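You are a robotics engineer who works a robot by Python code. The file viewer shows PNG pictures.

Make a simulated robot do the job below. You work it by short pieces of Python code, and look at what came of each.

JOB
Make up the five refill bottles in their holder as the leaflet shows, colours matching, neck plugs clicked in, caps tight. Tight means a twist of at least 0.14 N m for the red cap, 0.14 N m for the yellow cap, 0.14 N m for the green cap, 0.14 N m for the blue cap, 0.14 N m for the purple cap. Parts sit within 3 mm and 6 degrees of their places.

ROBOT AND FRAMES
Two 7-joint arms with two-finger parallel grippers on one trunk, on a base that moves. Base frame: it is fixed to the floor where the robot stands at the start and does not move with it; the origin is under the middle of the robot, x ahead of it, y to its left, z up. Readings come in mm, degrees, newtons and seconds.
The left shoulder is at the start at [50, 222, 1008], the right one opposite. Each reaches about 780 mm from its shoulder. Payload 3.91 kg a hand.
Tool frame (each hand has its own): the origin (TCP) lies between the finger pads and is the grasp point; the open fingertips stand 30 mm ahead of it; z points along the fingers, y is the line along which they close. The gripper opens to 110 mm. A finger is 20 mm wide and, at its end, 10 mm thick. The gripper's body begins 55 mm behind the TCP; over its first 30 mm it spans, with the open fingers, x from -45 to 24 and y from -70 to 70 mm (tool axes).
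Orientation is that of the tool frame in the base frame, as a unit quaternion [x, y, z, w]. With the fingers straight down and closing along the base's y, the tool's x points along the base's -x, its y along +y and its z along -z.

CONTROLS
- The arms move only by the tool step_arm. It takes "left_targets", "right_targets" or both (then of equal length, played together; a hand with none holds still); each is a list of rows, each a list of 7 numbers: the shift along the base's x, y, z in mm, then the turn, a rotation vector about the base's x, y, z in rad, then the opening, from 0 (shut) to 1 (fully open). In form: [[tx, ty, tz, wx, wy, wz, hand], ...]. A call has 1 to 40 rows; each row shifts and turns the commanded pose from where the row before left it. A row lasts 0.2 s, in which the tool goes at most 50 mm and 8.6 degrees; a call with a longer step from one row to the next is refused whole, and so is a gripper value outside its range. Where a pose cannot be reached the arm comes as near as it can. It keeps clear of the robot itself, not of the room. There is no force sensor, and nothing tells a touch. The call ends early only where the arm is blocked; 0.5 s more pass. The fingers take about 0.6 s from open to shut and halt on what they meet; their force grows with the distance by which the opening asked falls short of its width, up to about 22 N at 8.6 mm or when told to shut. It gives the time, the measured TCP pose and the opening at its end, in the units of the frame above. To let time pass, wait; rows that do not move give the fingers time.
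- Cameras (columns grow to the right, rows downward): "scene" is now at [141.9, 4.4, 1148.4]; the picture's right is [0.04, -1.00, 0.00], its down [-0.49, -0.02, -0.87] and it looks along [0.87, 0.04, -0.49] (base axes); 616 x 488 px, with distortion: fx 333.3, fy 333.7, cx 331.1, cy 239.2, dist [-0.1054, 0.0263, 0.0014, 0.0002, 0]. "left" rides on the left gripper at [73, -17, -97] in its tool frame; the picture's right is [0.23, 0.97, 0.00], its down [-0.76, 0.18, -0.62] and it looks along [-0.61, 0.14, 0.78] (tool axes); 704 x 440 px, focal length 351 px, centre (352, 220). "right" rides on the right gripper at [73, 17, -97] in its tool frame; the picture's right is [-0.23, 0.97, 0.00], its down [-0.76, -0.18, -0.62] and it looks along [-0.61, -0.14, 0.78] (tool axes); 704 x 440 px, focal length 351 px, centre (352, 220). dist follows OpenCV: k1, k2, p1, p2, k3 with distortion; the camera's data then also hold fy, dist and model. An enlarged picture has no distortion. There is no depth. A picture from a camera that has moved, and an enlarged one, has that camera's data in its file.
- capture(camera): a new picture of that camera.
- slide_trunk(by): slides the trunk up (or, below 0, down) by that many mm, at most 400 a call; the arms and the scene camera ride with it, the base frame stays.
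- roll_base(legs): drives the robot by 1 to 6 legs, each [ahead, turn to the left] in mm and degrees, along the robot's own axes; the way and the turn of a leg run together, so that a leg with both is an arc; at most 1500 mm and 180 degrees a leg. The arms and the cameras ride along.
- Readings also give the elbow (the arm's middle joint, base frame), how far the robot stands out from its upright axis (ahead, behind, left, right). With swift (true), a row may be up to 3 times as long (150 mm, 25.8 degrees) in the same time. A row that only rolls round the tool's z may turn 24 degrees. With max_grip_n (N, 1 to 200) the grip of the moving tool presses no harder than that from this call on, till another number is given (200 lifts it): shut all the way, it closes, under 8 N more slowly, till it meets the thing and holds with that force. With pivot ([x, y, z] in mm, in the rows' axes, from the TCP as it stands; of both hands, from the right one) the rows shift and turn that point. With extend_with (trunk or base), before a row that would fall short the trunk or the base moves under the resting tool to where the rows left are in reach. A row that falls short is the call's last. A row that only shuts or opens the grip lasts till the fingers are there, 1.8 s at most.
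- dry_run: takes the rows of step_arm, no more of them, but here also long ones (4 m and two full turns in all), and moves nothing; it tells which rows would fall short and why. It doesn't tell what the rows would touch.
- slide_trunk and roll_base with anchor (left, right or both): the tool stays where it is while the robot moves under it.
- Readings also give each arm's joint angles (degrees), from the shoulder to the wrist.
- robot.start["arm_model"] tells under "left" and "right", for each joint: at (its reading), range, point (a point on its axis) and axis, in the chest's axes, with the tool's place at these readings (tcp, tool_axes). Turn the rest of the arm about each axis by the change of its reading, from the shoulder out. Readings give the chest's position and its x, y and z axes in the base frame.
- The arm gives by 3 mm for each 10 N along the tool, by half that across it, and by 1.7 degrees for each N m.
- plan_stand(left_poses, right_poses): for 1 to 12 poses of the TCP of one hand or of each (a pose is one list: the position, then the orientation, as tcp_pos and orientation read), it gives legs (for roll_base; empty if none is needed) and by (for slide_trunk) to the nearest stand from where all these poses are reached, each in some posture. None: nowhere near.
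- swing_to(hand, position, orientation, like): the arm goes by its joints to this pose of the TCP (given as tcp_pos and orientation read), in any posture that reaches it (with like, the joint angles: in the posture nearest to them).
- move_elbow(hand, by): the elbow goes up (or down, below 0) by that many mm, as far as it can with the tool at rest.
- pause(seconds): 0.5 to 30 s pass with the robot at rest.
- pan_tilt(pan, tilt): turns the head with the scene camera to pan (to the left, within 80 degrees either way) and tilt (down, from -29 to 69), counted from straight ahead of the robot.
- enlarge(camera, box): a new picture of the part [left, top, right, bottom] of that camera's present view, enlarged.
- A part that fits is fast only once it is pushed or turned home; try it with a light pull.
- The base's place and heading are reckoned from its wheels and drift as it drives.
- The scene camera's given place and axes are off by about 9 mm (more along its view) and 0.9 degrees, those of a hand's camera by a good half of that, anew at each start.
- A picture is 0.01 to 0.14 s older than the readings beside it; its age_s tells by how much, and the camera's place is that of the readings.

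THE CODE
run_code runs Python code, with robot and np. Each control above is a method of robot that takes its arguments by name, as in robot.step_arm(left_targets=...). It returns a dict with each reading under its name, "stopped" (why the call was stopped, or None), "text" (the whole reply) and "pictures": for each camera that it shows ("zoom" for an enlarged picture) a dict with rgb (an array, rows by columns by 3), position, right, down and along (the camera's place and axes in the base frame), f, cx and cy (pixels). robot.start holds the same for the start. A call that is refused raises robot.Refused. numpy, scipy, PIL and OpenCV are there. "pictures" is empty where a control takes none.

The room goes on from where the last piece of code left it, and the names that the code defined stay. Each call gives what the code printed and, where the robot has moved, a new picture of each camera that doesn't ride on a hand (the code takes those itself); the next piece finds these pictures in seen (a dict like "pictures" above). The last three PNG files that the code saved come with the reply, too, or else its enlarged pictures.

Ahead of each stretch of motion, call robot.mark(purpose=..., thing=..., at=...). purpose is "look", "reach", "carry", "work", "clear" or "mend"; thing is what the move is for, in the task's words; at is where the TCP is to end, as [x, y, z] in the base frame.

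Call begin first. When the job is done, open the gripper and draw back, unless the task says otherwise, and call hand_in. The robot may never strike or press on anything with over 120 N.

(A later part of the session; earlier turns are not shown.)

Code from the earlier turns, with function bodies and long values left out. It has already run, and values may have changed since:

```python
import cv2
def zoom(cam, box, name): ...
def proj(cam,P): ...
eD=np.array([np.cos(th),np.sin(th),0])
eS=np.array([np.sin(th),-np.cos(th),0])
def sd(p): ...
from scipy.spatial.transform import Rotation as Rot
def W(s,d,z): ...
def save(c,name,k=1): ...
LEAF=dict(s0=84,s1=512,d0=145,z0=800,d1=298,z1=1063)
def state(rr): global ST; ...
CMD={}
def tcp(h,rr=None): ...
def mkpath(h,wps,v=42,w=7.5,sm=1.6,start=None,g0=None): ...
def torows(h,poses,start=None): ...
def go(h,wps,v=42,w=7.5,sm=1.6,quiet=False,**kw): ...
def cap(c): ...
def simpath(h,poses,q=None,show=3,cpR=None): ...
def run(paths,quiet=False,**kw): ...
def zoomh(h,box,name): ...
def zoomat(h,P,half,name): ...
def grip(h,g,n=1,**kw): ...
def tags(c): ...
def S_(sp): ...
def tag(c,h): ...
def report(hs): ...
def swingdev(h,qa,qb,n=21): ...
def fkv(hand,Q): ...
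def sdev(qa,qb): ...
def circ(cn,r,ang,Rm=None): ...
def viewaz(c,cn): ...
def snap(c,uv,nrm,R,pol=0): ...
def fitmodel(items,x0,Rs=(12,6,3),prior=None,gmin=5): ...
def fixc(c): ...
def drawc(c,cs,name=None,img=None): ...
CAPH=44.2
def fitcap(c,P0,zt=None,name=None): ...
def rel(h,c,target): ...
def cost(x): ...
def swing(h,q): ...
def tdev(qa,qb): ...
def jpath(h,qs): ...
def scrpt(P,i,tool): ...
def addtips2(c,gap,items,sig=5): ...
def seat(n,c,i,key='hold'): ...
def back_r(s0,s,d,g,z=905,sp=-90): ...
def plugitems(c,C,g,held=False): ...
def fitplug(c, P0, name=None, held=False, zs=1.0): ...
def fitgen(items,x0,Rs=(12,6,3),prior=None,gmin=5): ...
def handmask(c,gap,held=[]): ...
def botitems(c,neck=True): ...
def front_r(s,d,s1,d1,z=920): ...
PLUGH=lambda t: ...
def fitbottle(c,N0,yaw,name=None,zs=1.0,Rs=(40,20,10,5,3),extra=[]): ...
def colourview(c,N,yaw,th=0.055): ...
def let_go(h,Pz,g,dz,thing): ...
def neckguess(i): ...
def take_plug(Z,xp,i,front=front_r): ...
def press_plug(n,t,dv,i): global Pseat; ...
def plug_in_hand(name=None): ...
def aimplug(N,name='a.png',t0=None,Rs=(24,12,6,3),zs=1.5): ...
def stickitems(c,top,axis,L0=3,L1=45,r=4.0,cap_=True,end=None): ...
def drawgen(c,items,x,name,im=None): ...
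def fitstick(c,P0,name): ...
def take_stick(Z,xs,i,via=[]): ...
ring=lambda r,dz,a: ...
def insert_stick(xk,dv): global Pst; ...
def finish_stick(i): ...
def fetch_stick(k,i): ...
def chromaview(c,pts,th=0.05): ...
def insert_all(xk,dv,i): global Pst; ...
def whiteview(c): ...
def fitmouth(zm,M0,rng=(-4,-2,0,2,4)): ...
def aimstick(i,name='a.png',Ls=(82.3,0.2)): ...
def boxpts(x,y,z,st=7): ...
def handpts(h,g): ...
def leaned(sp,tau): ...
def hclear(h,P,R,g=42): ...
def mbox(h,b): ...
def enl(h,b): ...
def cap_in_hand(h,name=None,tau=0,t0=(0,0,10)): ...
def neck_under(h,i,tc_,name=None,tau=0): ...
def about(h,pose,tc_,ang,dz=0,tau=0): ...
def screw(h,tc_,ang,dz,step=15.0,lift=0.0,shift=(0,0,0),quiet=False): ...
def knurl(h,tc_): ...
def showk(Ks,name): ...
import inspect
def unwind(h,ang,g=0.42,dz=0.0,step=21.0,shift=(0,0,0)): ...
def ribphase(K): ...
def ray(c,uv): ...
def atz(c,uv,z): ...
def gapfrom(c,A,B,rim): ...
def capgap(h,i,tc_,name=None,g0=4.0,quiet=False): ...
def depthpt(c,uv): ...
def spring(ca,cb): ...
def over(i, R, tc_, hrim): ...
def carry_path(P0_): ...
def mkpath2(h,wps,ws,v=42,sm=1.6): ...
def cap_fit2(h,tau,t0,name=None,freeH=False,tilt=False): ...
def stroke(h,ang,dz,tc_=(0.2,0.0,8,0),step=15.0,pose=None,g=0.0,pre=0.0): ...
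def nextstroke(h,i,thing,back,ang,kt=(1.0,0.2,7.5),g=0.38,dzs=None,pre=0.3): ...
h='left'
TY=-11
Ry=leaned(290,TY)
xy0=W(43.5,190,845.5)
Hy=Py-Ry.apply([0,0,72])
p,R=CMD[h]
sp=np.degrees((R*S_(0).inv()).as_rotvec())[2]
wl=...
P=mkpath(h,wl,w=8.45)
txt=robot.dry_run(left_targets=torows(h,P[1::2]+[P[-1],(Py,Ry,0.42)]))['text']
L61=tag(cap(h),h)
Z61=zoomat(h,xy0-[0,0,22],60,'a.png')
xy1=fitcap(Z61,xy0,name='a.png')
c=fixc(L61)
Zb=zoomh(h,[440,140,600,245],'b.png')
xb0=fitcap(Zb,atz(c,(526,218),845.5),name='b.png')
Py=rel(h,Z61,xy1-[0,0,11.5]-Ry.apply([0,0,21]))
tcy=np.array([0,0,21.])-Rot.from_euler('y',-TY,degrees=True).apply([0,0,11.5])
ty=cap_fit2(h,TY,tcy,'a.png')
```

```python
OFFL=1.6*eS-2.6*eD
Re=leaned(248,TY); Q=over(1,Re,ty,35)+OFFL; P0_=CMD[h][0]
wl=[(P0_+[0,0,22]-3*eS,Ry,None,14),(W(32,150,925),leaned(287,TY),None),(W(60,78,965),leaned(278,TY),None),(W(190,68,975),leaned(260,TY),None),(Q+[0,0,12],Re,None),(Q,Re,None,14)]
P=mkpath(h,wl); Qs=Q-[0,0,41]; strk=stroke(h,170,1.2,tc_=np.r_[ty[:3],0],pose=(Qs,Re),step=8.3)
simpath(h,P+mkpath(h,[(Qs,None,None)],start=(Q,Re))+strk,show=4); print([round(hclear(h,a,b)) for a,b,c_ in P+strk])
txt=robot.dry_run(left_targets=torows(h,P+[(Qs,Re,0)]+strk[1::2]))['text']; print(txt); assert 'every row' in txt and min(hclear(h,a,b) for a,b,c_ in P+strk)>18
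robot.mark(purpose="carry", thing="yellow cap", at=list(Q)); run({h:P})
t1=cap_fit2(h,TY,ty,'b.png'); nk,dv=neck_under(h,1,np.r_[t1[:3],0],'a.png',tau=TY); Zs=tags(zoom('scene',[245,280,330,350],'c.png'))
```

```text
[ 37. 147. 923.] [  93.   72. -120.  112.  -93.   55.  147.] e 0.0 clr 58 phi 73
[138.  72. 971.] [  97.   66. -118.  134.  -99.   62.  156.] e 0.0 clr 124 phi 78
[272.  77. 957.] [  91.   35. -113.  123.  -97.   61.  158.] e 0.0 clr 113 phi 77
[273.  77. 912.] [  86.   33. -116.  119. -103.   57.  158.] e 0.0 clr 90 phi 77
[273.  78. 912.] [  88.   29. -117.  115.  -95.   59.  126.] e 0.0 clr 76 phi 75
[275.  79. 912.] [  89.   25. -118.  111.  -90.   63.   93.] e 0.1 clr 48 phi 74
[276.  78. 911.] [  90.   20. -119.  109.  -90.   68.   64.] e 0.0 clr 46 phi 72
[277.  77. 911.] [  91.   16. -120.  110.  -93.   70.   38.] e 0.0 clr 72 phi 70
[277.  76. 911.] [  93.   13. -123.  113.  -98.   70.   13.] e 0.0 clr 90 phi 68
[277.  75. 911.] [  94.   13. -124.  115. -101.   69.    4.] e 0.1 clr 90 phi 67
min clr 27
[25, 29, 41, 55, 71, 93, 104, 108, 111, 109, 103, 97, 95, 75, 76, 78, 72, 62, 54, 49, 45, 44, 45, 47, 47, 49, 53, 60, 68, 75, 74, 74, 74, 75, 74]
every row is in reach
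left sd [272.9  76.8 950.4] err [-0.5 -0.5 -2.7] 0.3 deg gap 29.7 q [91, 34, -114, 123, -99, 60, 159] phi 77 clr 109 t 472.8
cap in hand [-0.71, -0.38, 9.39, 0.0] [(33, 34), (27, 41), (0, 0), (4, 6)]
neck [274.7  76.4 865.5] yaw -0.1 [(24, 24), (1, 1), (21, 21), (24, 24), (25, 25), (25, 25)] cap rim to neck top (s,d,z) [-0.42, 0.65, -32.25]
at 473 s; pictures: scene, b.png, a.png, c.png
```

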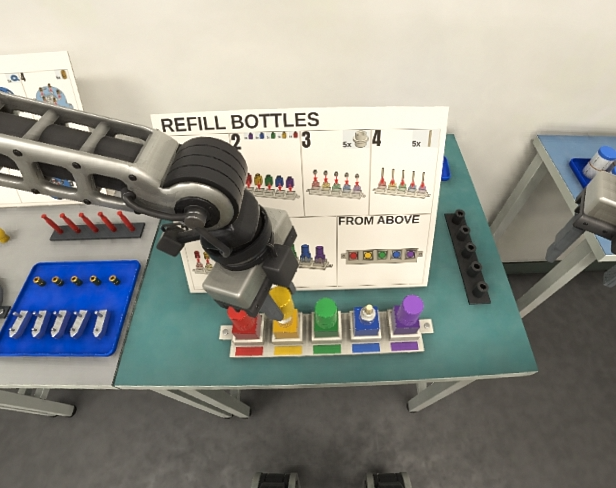

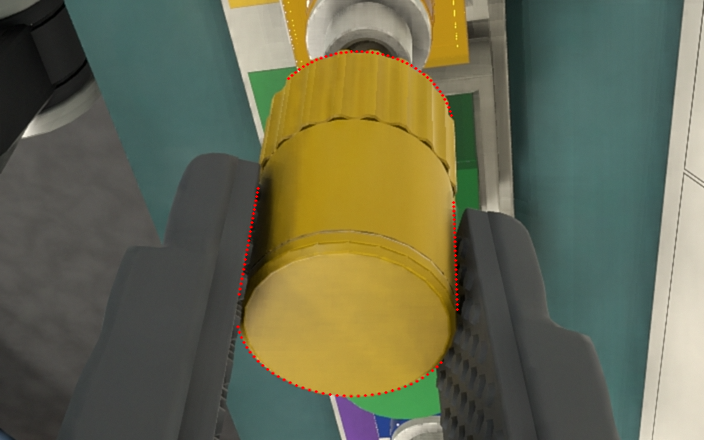

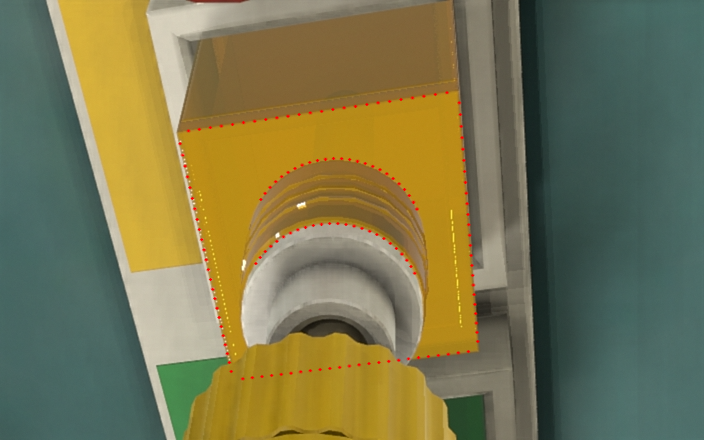

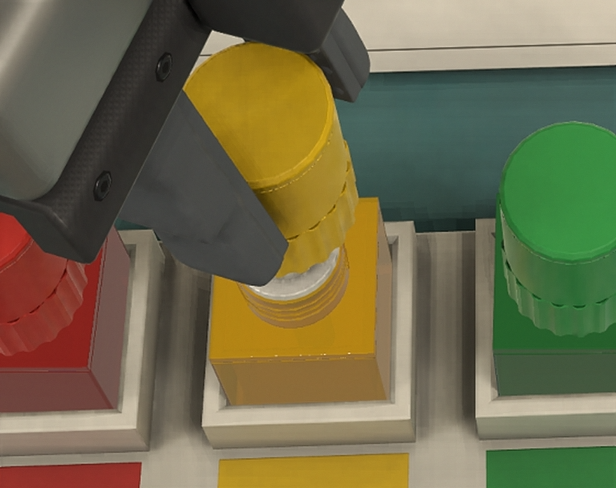

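```python
P=CMD[h][0]+dv+[0,0,6]
robot.mark(purpose="carry", thing="yellow cap", at=list(P))
go(h,[(P+[0,0,20],None,None,10),(P,None,None,10)],sm=1.0)
Zs=tags(zoom('scene',[250,290,325,350],'c.png'))
nk,dv=neck_under(h,1,np.r_[t1[:3],0],'a.png',tau=TY)
```

```text
left sd [270.9  78.7 925.3] err [ 0.1  1.5 -1.5] 0.3 deg gap 29.7 q [88, 33, -116, 120, -102, 57, 159] phi 76 clr 96 t 473.9
neck [275.2  77.4 864.4] yaw -0.1 [(24, 24), (1, 1), (12, 12), (24, 24), (25, 25), (0, 0)] cap rim to neck top (s,d,z) [2.25, -0.26, -8.29]
at 474 s; pictures: scene, c.png, a.png
```

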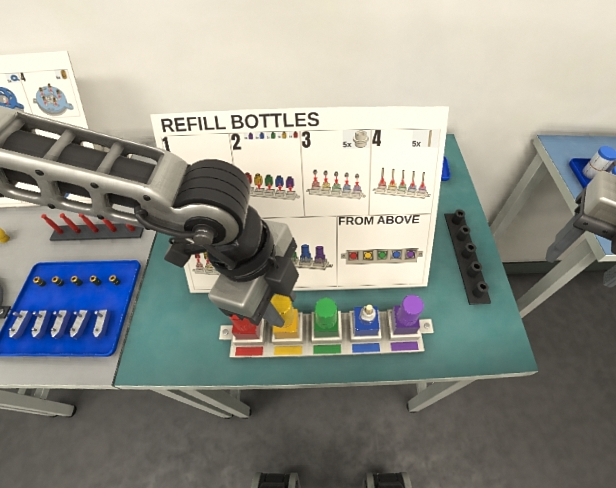

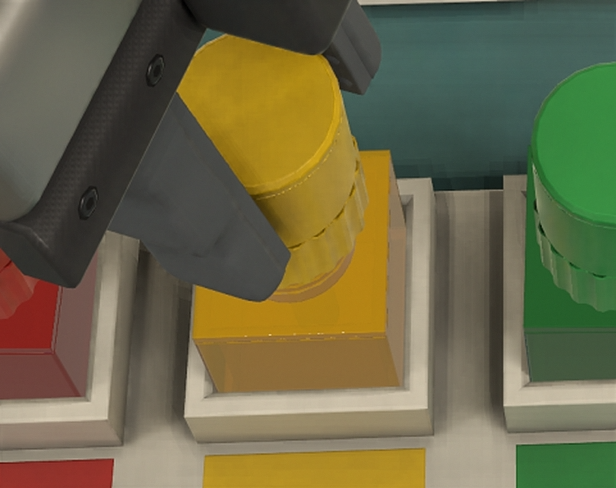

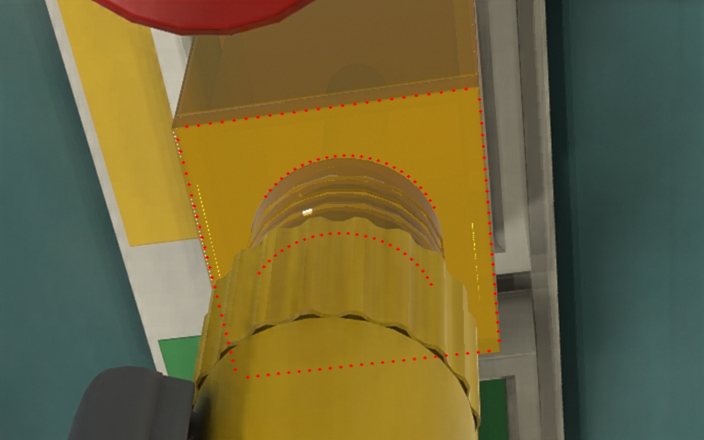

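```python
c=fixc(Zs); a_,b_,e_=atz(c,(194,337),849),atz(c,(386,333),849),atz(c,(390,152),849); ctr=(a_+e_)/2; print(sd(a_),sd(b_),sd(e_),sd(ctr))
im=Zs['rgb'].copy()
for off,col in ((-2.25,(255,0,0)),(0,(0,0,255))):
    cc=ctr+off*eS+[0,0,16+8.29-0.7]
    for dz,r in ((0,15.6),(17,15.6),(CAPH-1,15)):
        for u in proj(c,circ(cc+[0,0,dz],r,21.8+np.arange(170,350,8.))): cv2.circle(im,(int(u[0]*8),int(u[1]*8)),6,col,-1,cv2.LINE_AA,3)
save(im[20:330,170:420],'c.png',2.5)
```

```text
[253.4  59.6 849. ] [289.5  59.  849. ] [289.5  95.  849. ] [271.5  77.3 849. ]
at 474 s; pictures: c.png
```

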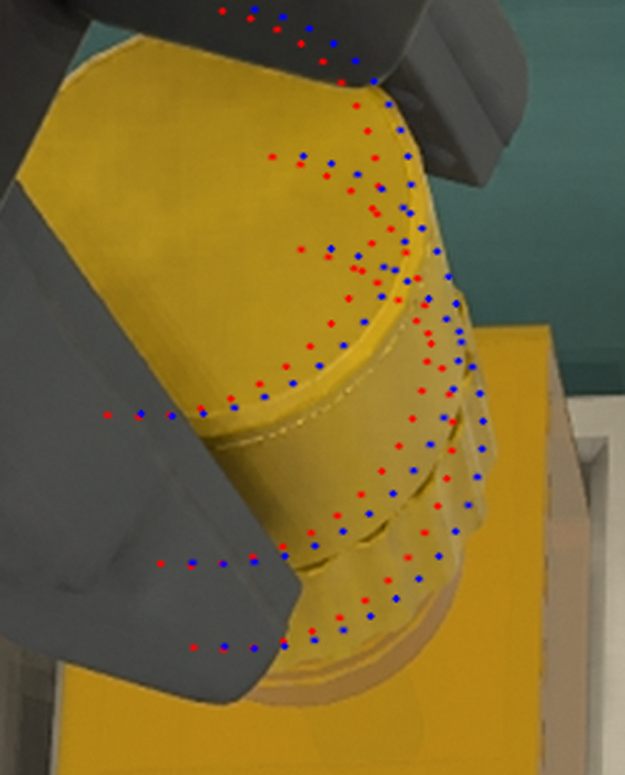

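```python
P0=CMD[h][0]+0.8*eS-0.5*eD
robot.mark(purpose="carry", thing="yellow cap", at=list(P0-[0,0,13.5]))
go(h,[(P0-[0,0,2],None,None,3),(P0-[0,0,13.5],None,None,4)],sm=1.0)
t2=cap_fit2(h,TY,t1,None); nk,dv=neck_under(h,1,np.r_[t2[:3],0],'a.png',tau=TY)
print(tcp(h)[0]-CMD[h][0]); Zs=tags(zoom('scene',[250,290,325,350],'c.png'))
```

```text
left sd [270.4  77.1 916.6] err [-1.4  2.3  3.3] 0.3 deg gap 29.7 q [87, 33, -117, 119, -103, 57, 159] phi 76 clr 90 t 475.1
cap in hand [-0.65, -0.3, 9.3, 0.0] [(34, 34), (28, 41), (0, 0), (6, 6)]
neck [275.   75.8 865.5] yaw -0.2 [(24, 24), (0, 0), (10, 10), (24, 24), (14, 14), (0, 0)] cap rim to neck top (s,d,z) [2.52, -0.41, 1.41]
[-0.5  1.2  0.6]
at 475 s; pictures: scene, a.png, c.png
```

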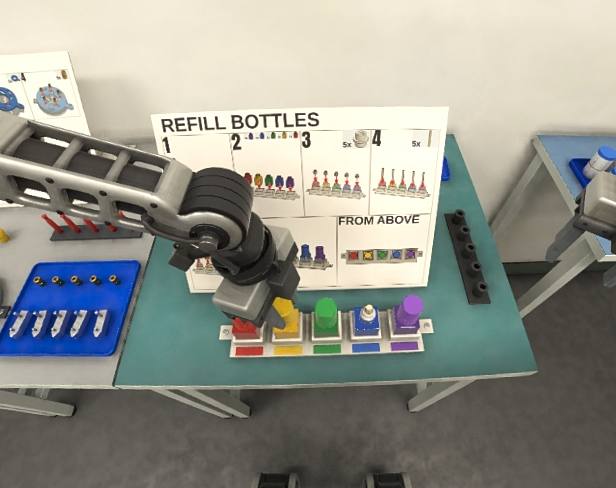

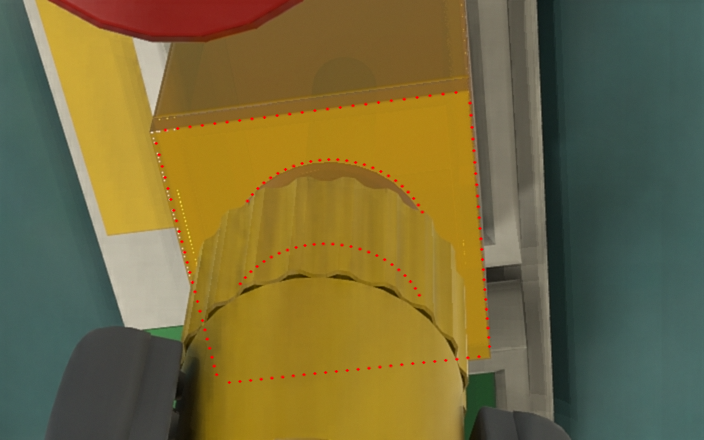

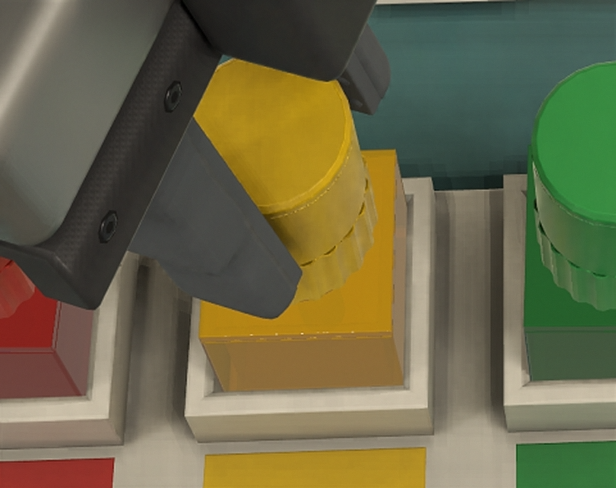

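```python
pt,Rt_=tcp(h); ax=Rt_.inv().apply(nk[:3]-pt); print(ax, Rt_.inv().apply(pt+Rt_.apply(t2[:3])-[0,0,42]-pt))
p,R=CMD[h]; P=stroke(h,170,1.2,tc_=np.r_[ax+[0.3,0,0],0],pose=(p-1.0*eS,R),step=8.3)
txt=robot.dry_run(left_targets=torows(h,P))['text']; assert 'every row' in txt, txt
robot.mark(purpose="work", thing="yellow cap", at=list(P[-1][0])); run({h:P})
t3=cap_fit2(h,TY,t2,'b.png'); nk,dv=neck_under(h,1,np.r_[t3[:3],0],'a.png',tau=TY)
print(tcp(h)[0]-CMD[h][0]); Zs=tags(zoom('scene',[250,290,325,350],'c.png'))
```

```text
[ 5.4 -0.6 48.2] [ 7.3 -0.5 50.5]
left sd [277.1  75.3 915.1] err [0.4 1.7 3. ] 0.5 deg gap 29.7 q [95, 12, -124, 115, -100, 70, 4] phi 66 clr 92 t 479.9
cap in hand [-0.28, -0.48, 8.8, 0.0] [(32, 34), (21, 41), (0, 0), (5, 5)]
neck [272.4  76.7 866.6] yaw -0.0 [(13, 13), (24, 24), (11, 14), (0, 0), (0, 0), (0, 0)] cap rim to neck top (s,d,z) [-2.58, 0.22, 3.57]
[1.3 1.3 1.8]
at 480 s; pictures: scene, b.png, a.png, c.png
```

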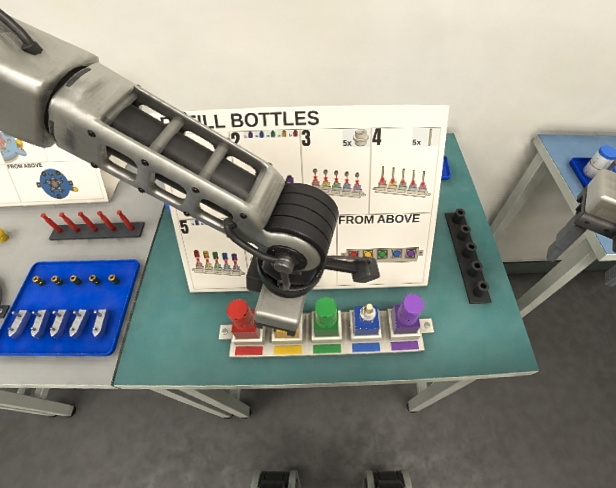

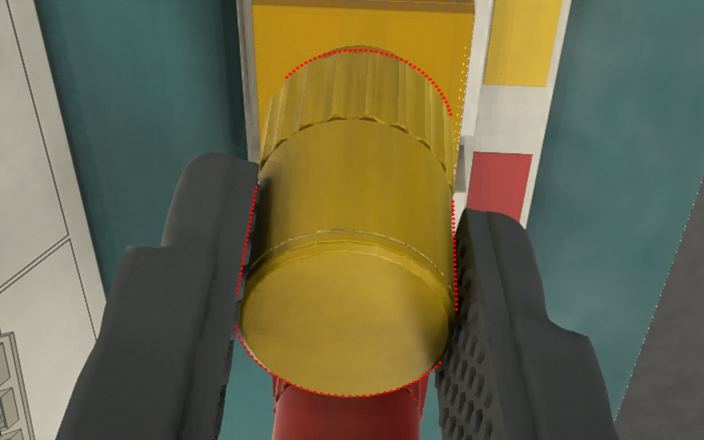

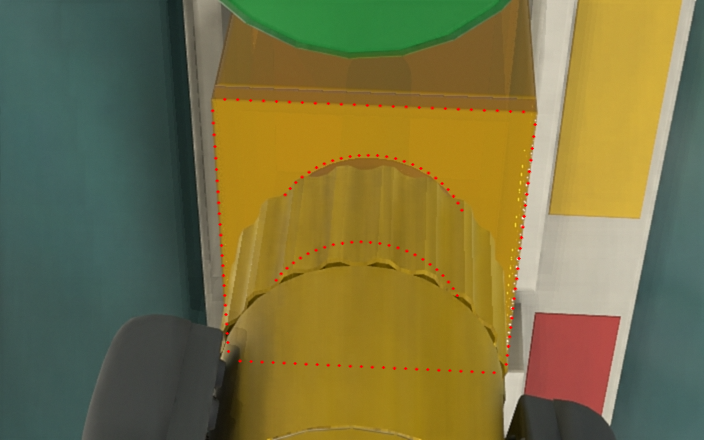

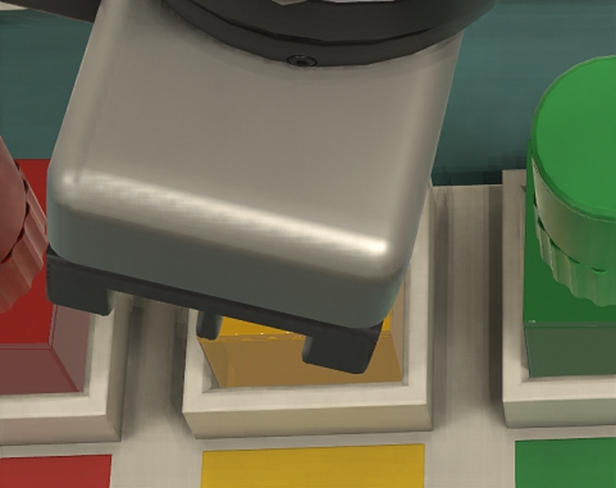

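```python
p,R=CMD[h]; g0=p+R.apply([0,0,21])+R.apply([-0.8,0,0]); g1=np.r_[g0[:2],911.0-21]; print(sd(g0))
P=[(p,R,0.38)]
for k,(sp_,ta) in enumerate(((81,-8),(87,-4),(94,0))):
    Rk=leaned(sp_,ta); P.append((g0+(g1-g0)*(k+1)/3-Rk.apply([0,0,21]),Rk,0.38))
pe=P[-1][0]
for sp_ in (110,132,154,176,198,220,241,253): P.append((pe,S_(sp_),0.38))
simpath(h,P,show=4); txt=robot.dry_run(left_targets=torows(h,P))['text']; assert 'every row' in txt, txt
robot.mark(purpose="reach", thing="yellow cap", at=list(pe)); run({h:P})
t=cap_fit2(h,0,(0.3,0,8),'b.png'); xb,gp=capgap(h,1,t,'g0.png')
```

```text
[273.8  75.3 891.6]
[274.  75. 911.] [  92.   22. -122.  119. -104.   62.   15.] e 0.1 clr 90 phi 70
[274.  75. 911.] [  86.   26. -115.  119. -107.   69.   95.] e 0.0 clr 72 phi 79
[274.  75. 911.] [  78.   29. -107.  119. -111.   76.  169.] e 0.0 clr 90 phi 87
min clr 72
left sd [272.7  74.3 909.1] err [-1.4  0.6 -1.9] 0.5 deg gap 41.5 q [77, 29, -107, 119, -112, 76, 170] phi 87 clr 89 t 483.0
cap in hand [0.27, 2.4, 3.41, 0.0] [(38, 38), (25, 41), (19, 24), (15, 15)]
bottle [274.6  76.6 866.5] yaw 0.1 [13, 0, 11, 24] gap 8.5 (start 7.9) [(19, 51)]
at 483 s; pictures: scene, b.png, g0.png
```

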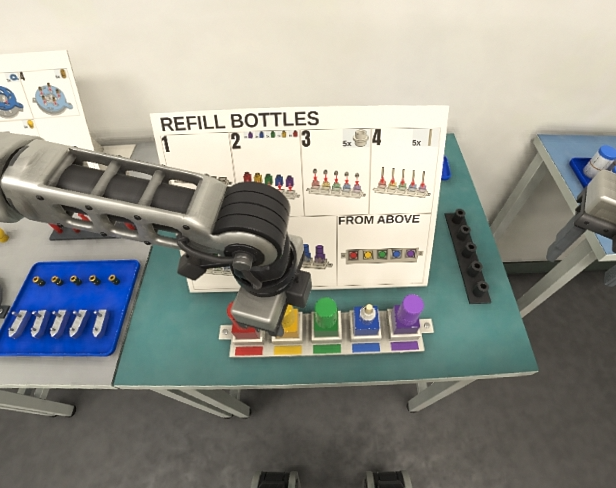

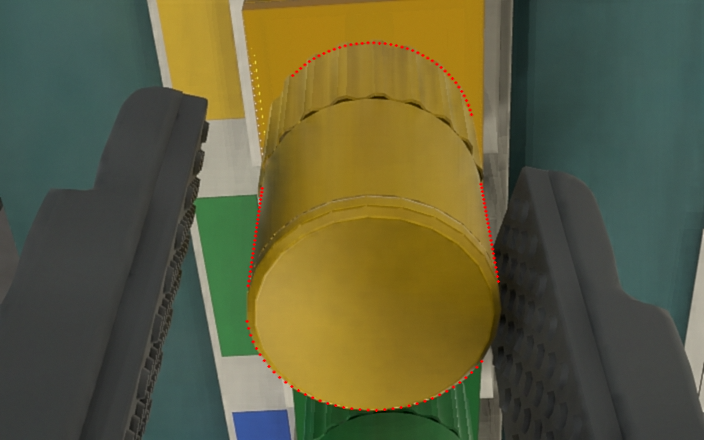

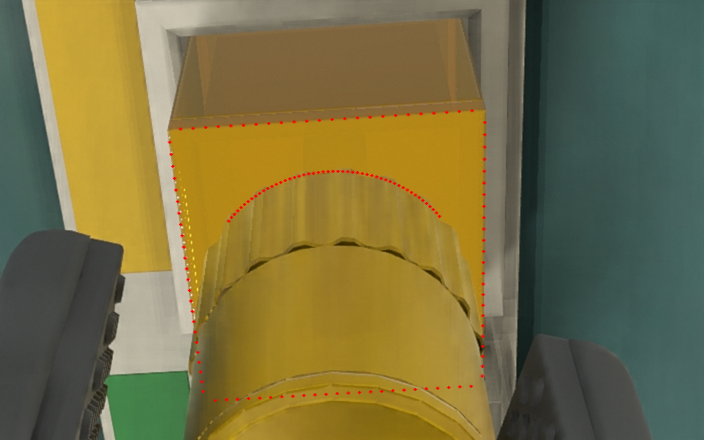

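```python
p,R=CMD[h]; p1=p+R.apply([-0.4,2.2,0])+[0,0,2.3]
P=stroke(h,330,2.3,tc_=(0,0,8,0),pose=(p1,R),pre=0.3)
txt=robot.dry_run(left_targets=torows(h,P))['text']; assert 'every row' in txt, txt
robot.mark(purpose="work", thing="yellow cap", at=list(P[-1][0]))
run({h:[(p1,R,0.33),(p1,R,0.0)]},quiet=True); Ks=[knurl(h,(0.6,0,7))]
run({h:P}); Ks.append(knurl(h,(0.6,0,7))); showk(Ks,'k.png'); capgap(h,1,np.array([0.4,0.1,7.5]),'a.png')
```

```text
left sd [273.6  76.5 908. ] err [-1.2  0.8 -2.7] 0.4 deg gap 29.3 q [98, 18, -130, 118, -101, 54, -154] phi 61 clr 86 t 488.7
bottle [275.2  77.  866.2] yaw -2.0 [8, 0, 15, 24] gap 5.0 (start 1.7) [(27, 42)]
at 489 s; pictures: scene, k.png, a.png
```

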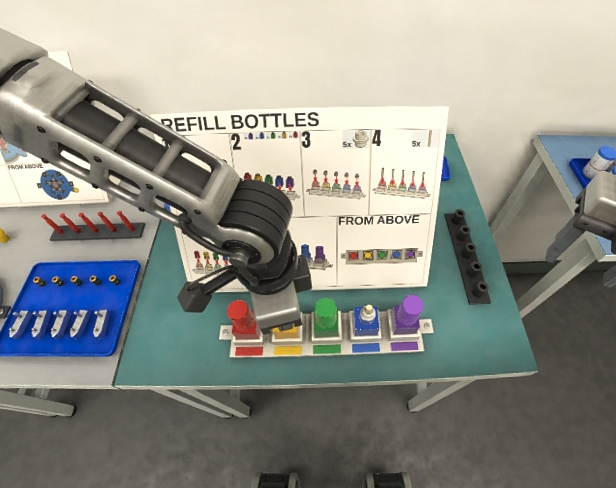

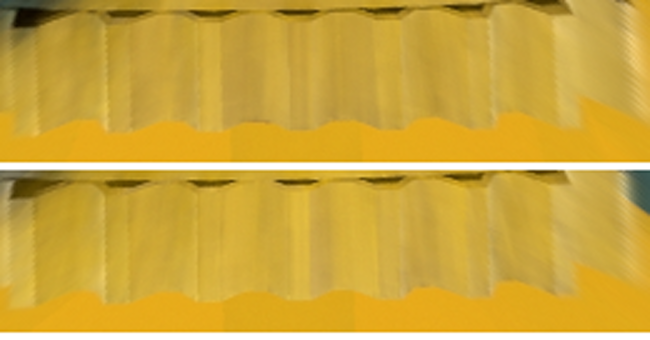

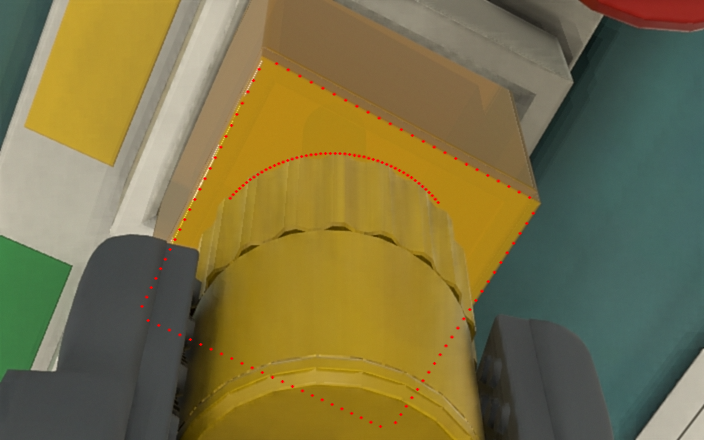

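```python
src=inspect.getsource(nextstroke).replace("np.clip(t[2]-8,-1.5,1.5)*0.7","np.clip(t[2]-(8 if h=='right' else 6),-1.5,1.5)*0.7").replace("4<t[2]<13","2<t[2]<13"); exec(src)
Ks=nextstroke('left',1,'yellow cap',326,326,kt=(0.6,0,7))
```

```text
left sd [273.1  76.8 907.8] err [-1.1  1.4 -2.9] 0.3 deg gap 41.7 q [68, 30, -98, 118, -116, 83, 161] phi 96 clr 87 t 492.7
cap in hand [0.13, -1.12, 6.27, 0.0] [(36, 38), (29, 41), (20, 24), (24, 24)]
bottle [274.1  75.6 864.4] yaw 1.3 [21, 0, 10, 24] gap 5.9 (start 5.6) [(21, 51)]
left sd [273.5  75.8 906.8] err [-0.9  1.  -1.2] 0.5 deg gap 29.3 q [99, 17, -130, 118, -102, 53, -154] phi 60 clr 86 t 498.3
bottle [274.6  76.5 865.6] yaw -2.0 [8, 0, 14, 24] gap 2.6 (start 1.5) [(19, 51)]
at 498 s; pictures: scene, g0.png, k.png, g1.png
```

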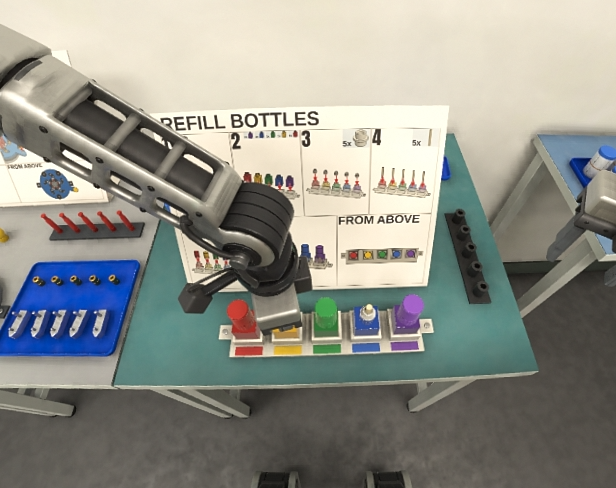

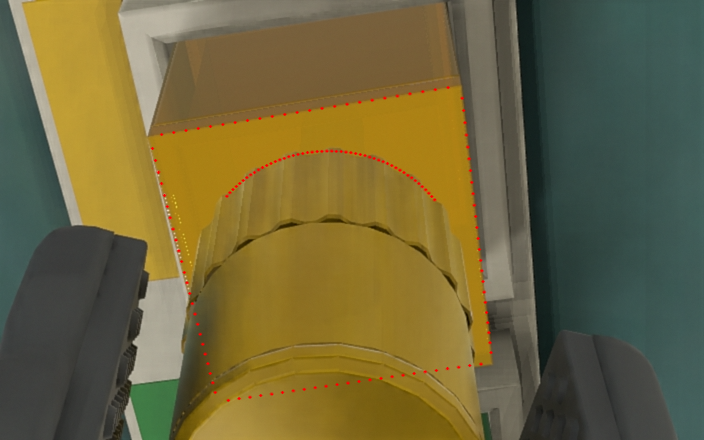

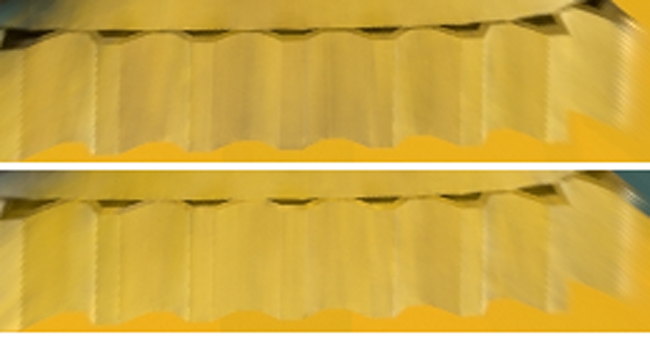

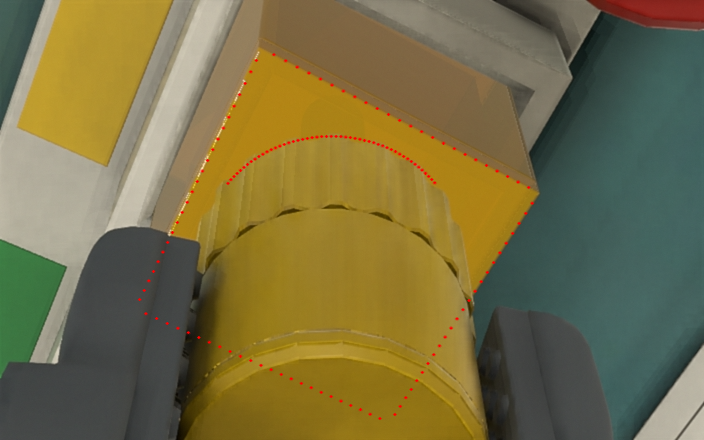

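```python
Ks=nextstroke('left',1,'yellow cap',326,306,kt=(0.6,0,7),dzs=2.0)
```

```text
left sd [273.4  75.1 906.6] err [-1.5  0.8 -1.3] 0.3 deg gap 42.3 q [67, 30, -97, 118, -116, 83, 161] phi 97 clr 88 t 502.3
cap in hand [0.95, 0.23, 6.87, 0.0] [(37, 38), (24, 41), (22, 24), (24, 24)]
bottle [273.9  75.6 866. ] yaw -1.7 [15, 0, 11, 24] gap 3.1 (start 3.0) [(16, 51)]
left sd [274.3  77.8 905.7] err [0.9 0.4 0.7] 0.4 deg gap 29.9 q [97, 18, -129, 118, -102, 54, -134] phi 62 clr 86 t 507.6
bottle [275.2  78.5 865.3] yaw -2.1 [0, 0, 20, 24] gap 1.4 (start 0.9) [(18, 51)]
at 508 s; pictures: scene, g0.png, k.png, g1.png
```

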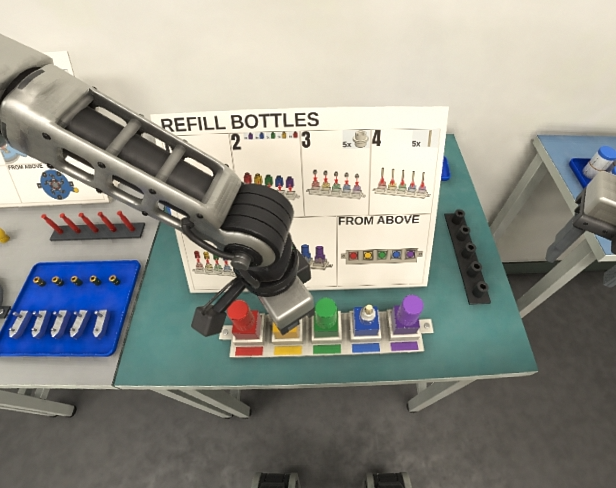

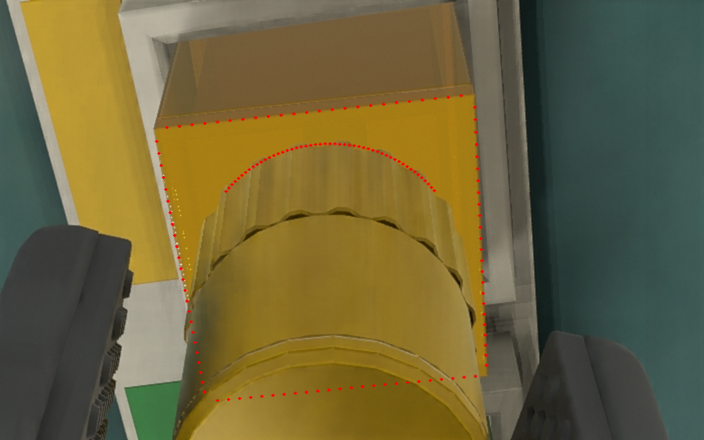

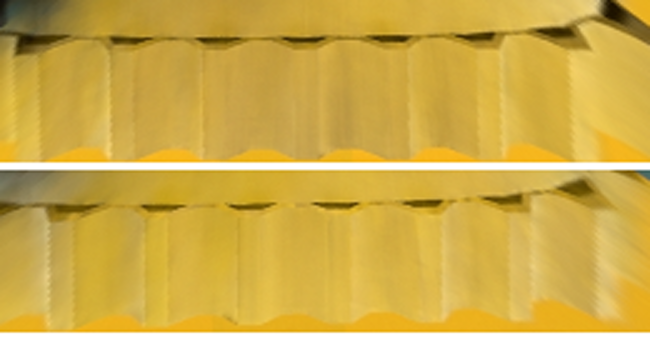

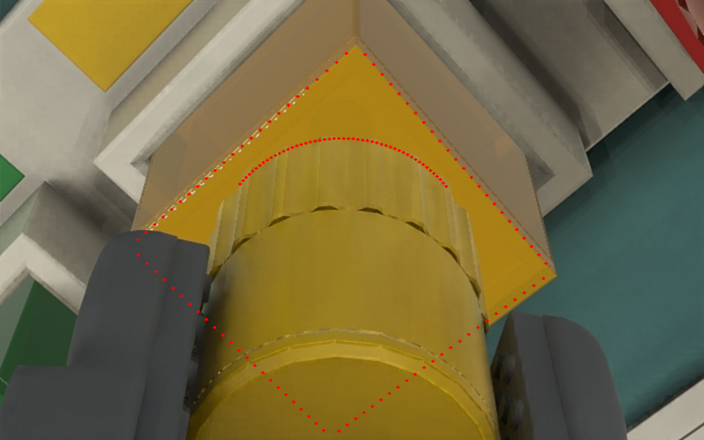

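```python
robot.mark(purpose="work", thing="yellow cap", at=list(CMD[h][0]))
run({h:stroke(h,27,0,tc_=(0,0,8,0),step=10)}); Ks.append(knurl(h,(0.6,0,7))); showk(Ks,'k.png')
ca=tag(cap(h),h); qa=np.array(ST[h+'_joint angles'],float)
# plan for the blue cap
print(sd(xb0))
for tau in (-8,-4,0):
    o=[]
    for sp in range(210,331,15):
        R=leaned(sp,tau); P=xb0-[0,0,11.5]-R.apply([0,0,21]); o.append('%d:%d'%(sp,min(hclear('left',P+[0,0,dz],R) for dz in (0,30,60))))
    print(tau,o)
```

```text
left sd [274.   76.4 904. ] err [-0.5  0.2 -1. ] 0.2 deg gap 29.7 q [99, 16, -132, 118, -101, 51, -160] phi 58 clr 86 t 508.7
[ 36.  326.7 845.7]
-8 ['210:31', '225:39', '240:42', '255:40', '270:26', '285:14', '300:5', '315:5', '330:8']
-4 ['210:24', '225:30', '240:32', '255:31', '270:20', '285:7', '300:0', '315:6', '330:8']
0 ['210:16', '225:21', '240:21', '255:21', '270:13', '285:0', '300:1', '315:6', '330:8']
at 509 s; pictures: scene, k.png
```

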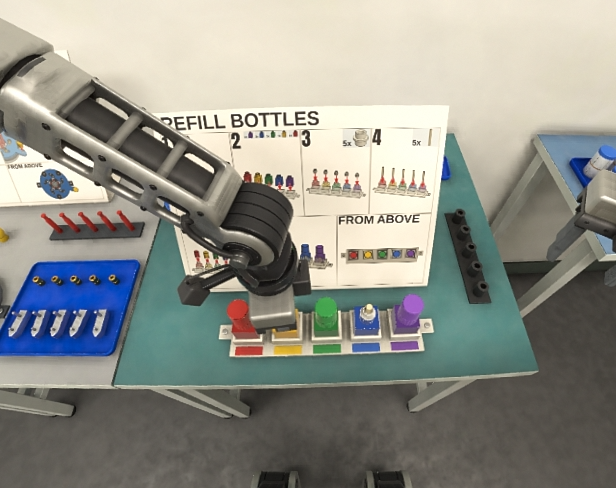

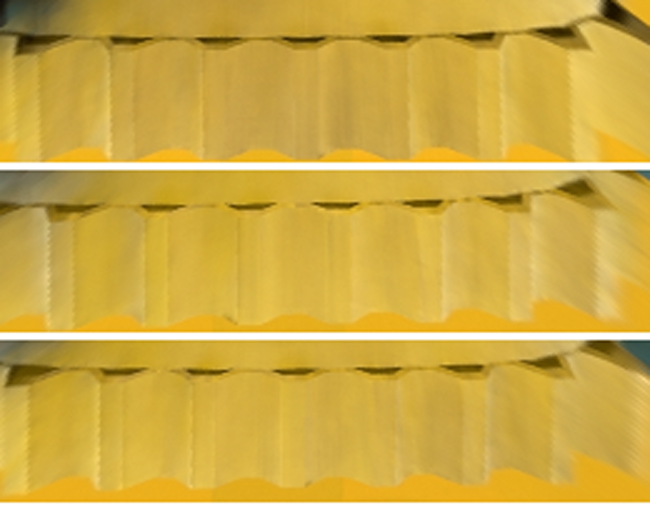

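```python
robot.mark(purpose="clear", thing="yellow cap", at=list(CMD[h][0]+[0,0,60]))
grip(h,0.38); cb=tag(cap(h),h); spring(ca,cb); print(np.round(np.array(ST[h+'_joint angles'])-qa,2))
c=fixc(L61); print('peg',sd(atz(c,(605,55),812)),[sd(atz(c,(657,104),z_)) for z_ in (850,870)])
Rb=S_(238); Pb=xb0+[0,0,9.5]; Hb=Pb+[0,0,72]-14*eS
p,R=CMD[h]; sp=np.degrees((R*S_(0).inv()).as_rotvec())[2]; print(sp)
wl=[(p+[0,0,52],None,0.38,30),(W(180,65,972),S_(sp+85),0.42),(W(70,75,972),S_(sp+170),0.44),(W(-5,140,965),S_(sp+245),0.46),(W(0,265,945),S_(228),0.46),(Hb,Rb,0.46)]
P=mkpath(h,wl,w=8.45); print(len(P)); Pd=mkpath(h,[(Pb+[0,0,30],None,0.44),(Pb,None,0.42)],start=(Hb,Rb),v=20)
simpath(h,P+Pd,show=4); print([round(hclear(h,a,b)) for a,b,c_ in P+Pd])
txt=robot.dry_run(left_targets=torows(h,P[1::2]+[P[-1],(Pb,Rb,0.42)]))['text']; print(txt)
```

```text
left sd [273.1  76.9 903.4] err [-0.4  1.2 -1.7] 0.2 deg gap 41.5 q [99, 16, -132, 118, -101, 51, -161] phi 58 clr 85 t 509.2
162 pts turn 0.09 0.01 -0.10 shift [ 0.1  0.5 -1.3] med 0.15 twist ~0.06 Nm
[-0.1  0.  -0.1 -0.1 -0.2  0.  -0.1]
peg [-52.5 287.1 812. ] [array([-53.7, 300. , 850. ]), array([-53.7, 279.1, 870. ])]
-83.99999999999997
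42
[261.  75. 959.] [ 108.   22. -128.  124.  -93.   55. -152.] e 0.1 clr 114 phi 59
[223.  70. 965.] [ 110.   30. -131.  129.  -96.   56. -121.] e 0.1 clr 122 phi 60
[186.  66. 971.] [ 112.   39. -133.  133.  -97.   58.  -93.] e 0.1 clr 129 phi 61
[143.  68. 972.] [ 114.   50. -136.  135.  -99.   60.  -68.] e 0.0 clr 127 phi 64
[100.  72. 972.] [ 116.   61. -139.  134.  -99.   63.  -45.] e 0.0 clr 124 phi 67
[ 59.  84. 971.] [ 118.   69. -141.  130.  -98.   66.  -23.] e 0.0 clr 118 phi 70
[ 26. 114. 968.] [ 118.   72. -140.  122.  -95.   66.    0.] e 0.0 clr 83 phi 70
[ -4. 147. 964.] [ 116.   70. -139.  113.  -91.   65.   25.] e 0.0 clr 87 phi 69
[ -2. 209. 954.] [ 109.   58. -136.   97.  -83.   60.   52.] e 0.0 clr 51 phi 63
[  7. 282. 940.] [ 101.   45. -132.   75.  -72.   60.   75.] e 0.0 clr 24 phi 57
[ 28. 327. 909.] [  92.   34. -129.   57.  -66.   60.   76.] e 0.0 clr 33 phi 55
[ 36. 327. 855.] [  83.   30. -128.   49.  -65.   56.   74.] e 0.1 clr 22 phi 54
min clr 22
[76, 88, 96, 99, 101, 103, 107, 111, 115, 120, 125, 130, 131, 127, 122, 118, 115, 112, 110, 108, 107, 108, 106, 102, 100, 101, 92, 82, 81, 76, 77, 83, 83, 73, 58, 51, 45, 33, 20, 14, 28, 33, 33, 28, 24, 21, 21, 21]
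every row is in reach
at 509 s; pictures: scene
```

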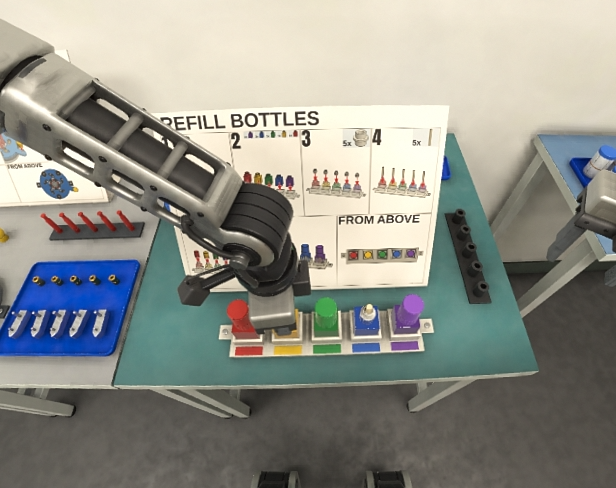

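```python
Hb=Pb+[0,0,72]-18*eS
wl=[(p+[0,0,52],None,0.38,30),(W(180,65,972),S_(sp+85),0.42),(W(70,75,972),S_(sp+170),0.44),(W(-15,140,965),S_(sp+245),0.46),(W(-20,250,950),S_(224),0.46),(W(-12,315,940),S_(236),0.46,30),(Hb,Rb,0.46,20)]
P=mkpath(h,wl,w=8.45); print(len(P)); Pd=mkpath(h,[(Pb+[0,0,35],None,0.44),(Pb,None,0.42)],start=(Hb,Rb),v=20)
simpath(h,P+Pd,show=0); cl=[round(hclear(h,a,b)) for a,b,c_ in P+Pd]; print(cl)
txt=robot.dry_run(left_targets=torows(h,P[1::2]+[P[-1],(Pb,Rb,0.42)]))['text']; print(txt); assert 'every row' in txt and min(cl[:len(P)])>28
k=len(P)-40
robot.mark(purpose="clear", thing="yellow cap", at=list(P[k-1][0])); run({h:P[:k]},quiet=True)
robot.mark(purpose="reach", thing="blue cap", at=list(Hb)); run({h:P[k:]})
L62=tag(cap(h),h); save(L62['rgb'],'full.png')
Z62=zoomat(h,xb0-[0,0,22],60,'a.png'); xb1=fitcap(Z62,xb0,name='a.png')
Zs=tags(zoom('scene',[90,80,260,240],'c.png'))
```

```text
44
min clr 22
[75, 88, 96, 99, 101, 103, 107, 110, 115, 119, 125, 130, 131, 127, 122, 119, 115, 112, 110, 108, 107, 108, 106, 103, 101, 103, 93, 84, 84, 80, 83, 91, 95, 84, 72, 67, 64, 53, 41, 37, 40, 44, 38, 36, 35, 30, 24, 21, 21, 21]
every row is in reach
left sd [ 18.5 328.2 926.1] err [ 1.6  0.1 -1.1] 0.3 deg gap 50.2 q [89, 38, -117, 58, -75, 66, 77] phi 65 clr 43 t 519.1
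cap top [ 36.5 328.  845.7] [(43, 43), (24, 35)]
at 519 s; pictures: scene, full.png, a.png, c.png
```

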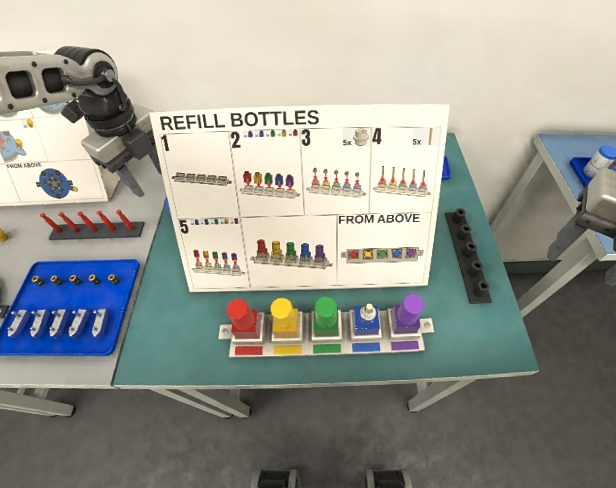

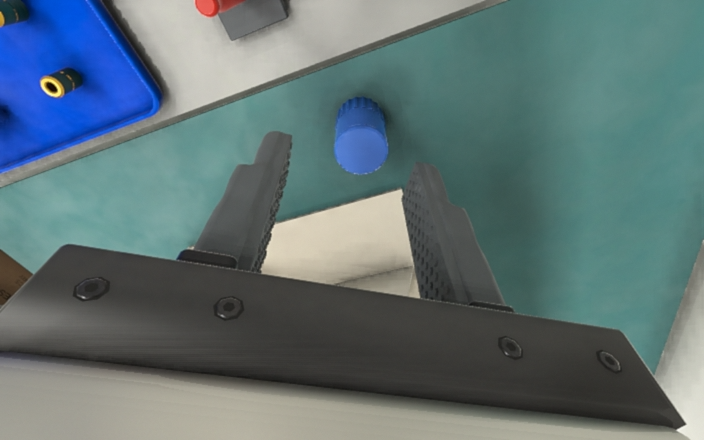

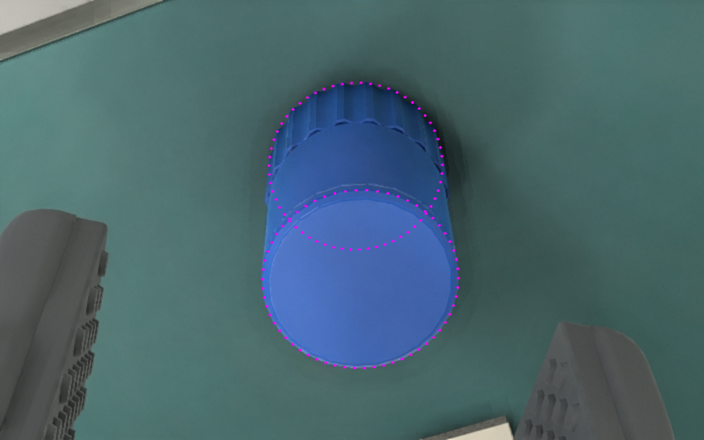

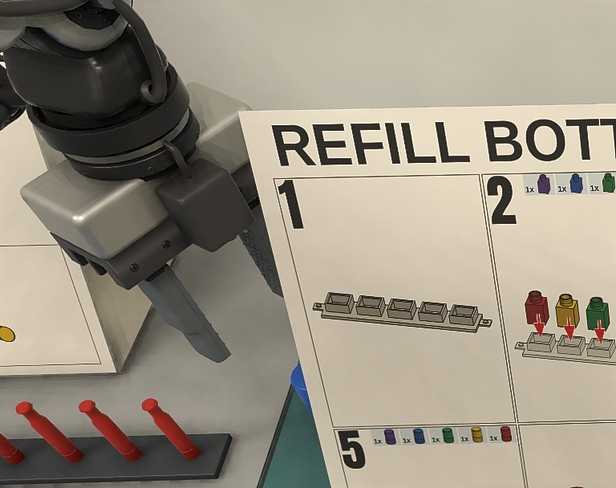

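```python
Pb=rel(h,Z62,xb1+[0,0,9.0]); print(sd(Pb),hclear(h,Pb,Rb))
robot.mark(purpose="reach", thing="blue cap", at=list(Pb))
go(h,[(Pb+[0,0,36],None,0.44,20),(Pb,None,0.42,20)],quiet=True); grip(h,0)
assert 27<ST[h+'_finger_gap']<32
tb=cap_fit2(h,0,(0,0,9),'a.png')
Re=S_(228); Q=over(3,Re,np.array([-0.5,0,9]),35)+OFFL
wl=[(Pb+[0,0,20],Rb,None,14),(Pb+[0,0,62]-30*eS,Rb,None,25),(W(-18,270,945),S_(236),None,32),(W(-10,140,965),S_(234),None),(W(70,66,975),S_(232),None),(W(320,70,975),S_(229),None),(Q+[0,0,14],Re,None,30),(Q,Re,None,14)]
P=mkpath(h,wl); Qs=Q-[0,0,41]; strk=stroke(h,303,2.1,pose=(Qs,Re)); print(len(P))
simpath(h,P+mkpath(h,[(Qs,None,None)],start=(Q,Re))+strk,show=4); print([round(hclear(h,a,b)) for a,b,c_ in P+strk])
txt=robot.dry_run(left_targets=torows(h,P+[(Qs,Re,0)]+strk[1::2]))['text']; print(txt)
```

```text
[ 36.  326.4 855.9] 20.975982954482877
left sd [ 35.5 326.8 854.8] err [ 0.2  0.6 -1.1] 0.3 deg gap 29.1 q [79, 32, -116, 49, -75, 60, 75] phi 63 clr 22 t 521.2
cap in hand [0.81, -0.15, 10.32, 0.0] [(32, 33), (27, 41), (0, 0), (8, 9)]
23
[ 12. 324. 910.] [  87.   39. -116.   57.  -76.   65.   76.] e 0.0 clr 48 phi 66
[-14. 210. 954.] [ 100.   64. -122.   96.  -88.   67.   88.] e 0.0 clr 55 phi 71
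[ 59.  79. 973.] [ 105.   75. -124.  132. -101.   73.  112.] e 0.0 clr 123 phi 77
[218.  68. 975.] [  98.   39. -116.  131.  -99.   70.  144.] e 0.0 clr 129 phi 75
[365.  74. 970.] [  93.    9. -108.  111.  -93.   72.  152.] e 0.0 clr 121 phi 77
[398.  77. 942.] [  89.    2. -110.  102.  -95.   71.  151.] e 0.0 clr 105 phi 77
[398.  77. 912.] [  87.    1. -114.  100.  -98.   67.  129.] e 0.0 clr 87 phi 76
[398.  77. 911.] [  89.    0. -116.  100.  -96.   65.   72.] e 0.0 clr 74 phi 73
[398.  77. 911.] [  90.   -1. -117.  100.  -95.   63.   14.] e 0.0 clr 89 phi 71
[398.  77. 910.] [  92.   -1. -118.  100.  -93.   62.  -43.] e 0.0 clr 88 phi 69
[398.  77. 910.] [  92.   -2. -119.  100.  -93.   61. -101.] e 0.0 clr 88 phi 68
[398.  77. 910.] [  93.   -2. -120.  100.  -92.   60. -151.] e 0.0 clr 88 phi 67
min clr 22
[21, 23, 31, 44, 43, 36, 39, 50, 78, 93, 98, 107, 115, 115, 115, 114, 114, 113, 111, 108, 103, 99, 96, 77, 82, 75, 73, 74, 73, 76, 73, 73, 74, 73, 73, 75, 78, 84, 90, 87, 81, 77, 73, 72, 72]
every row is in reach
at 521 s; pictures: scene, a.png
```

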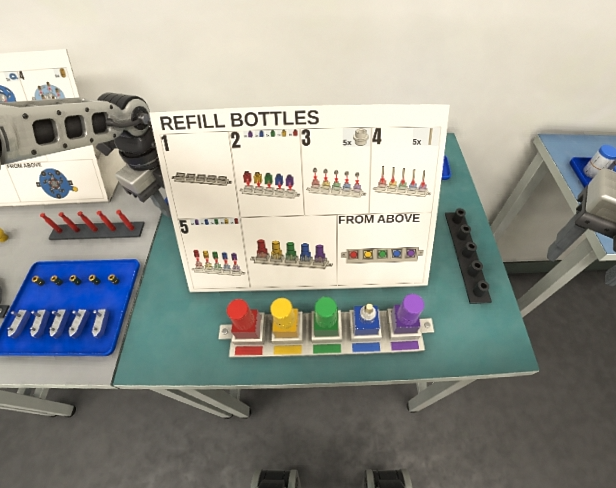

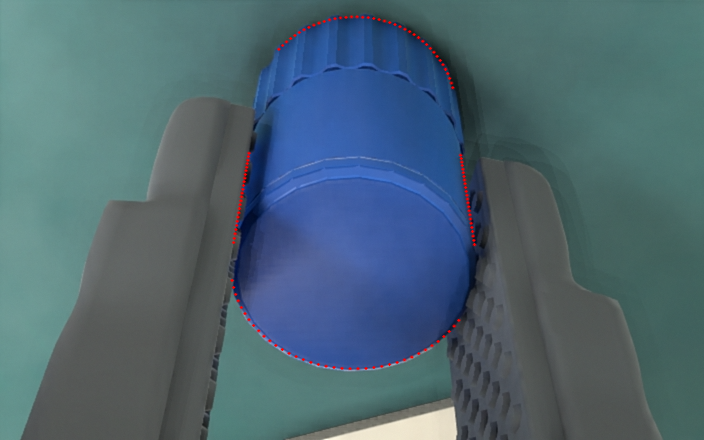

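```python
Q=over(3,Re,tb+[-0.7,0,1.5,0],35)+OFFL
wl[-2]=(Q+[0,0,14],Re,None,30); wl[-1]=(Q,Re,None,14); P=mkpath(h,wl)
robot.mark(purpose="carry", thing="blue cap", at=list(Q)); run({h:P})
t1=cap_fit2(h,0,tb,None); nk,dv=neck_under(h,3,np.r_[t1[:3],0],'a.png'); Zs=tags(zoom('scene',[325,275,410,345],'c.png'))
```

```text
left sd [398.9  75.8 953.9] err [-0.8 -0.3 -1.7] 0.4 deg gap 29.1 q [90, 3, -108, 104, -95, 72, 151] phi 78 clr 111 t 526.3
cap in hand [0.78, -0.04, 10.8, 0.0] [(26, 34), (22, 41), (0, 0), (9, 9)]
neck [399.4  75.7 865.6] yaw 0.1 [(24, 24), (4, 4), (9, 12), (22, 24), (25, 25), (25, 25)] cap rim to neck top (s,d,z) [0.81, -0.73, -34.0]
at 526 s; pictures: scene, a.png, c.png
```

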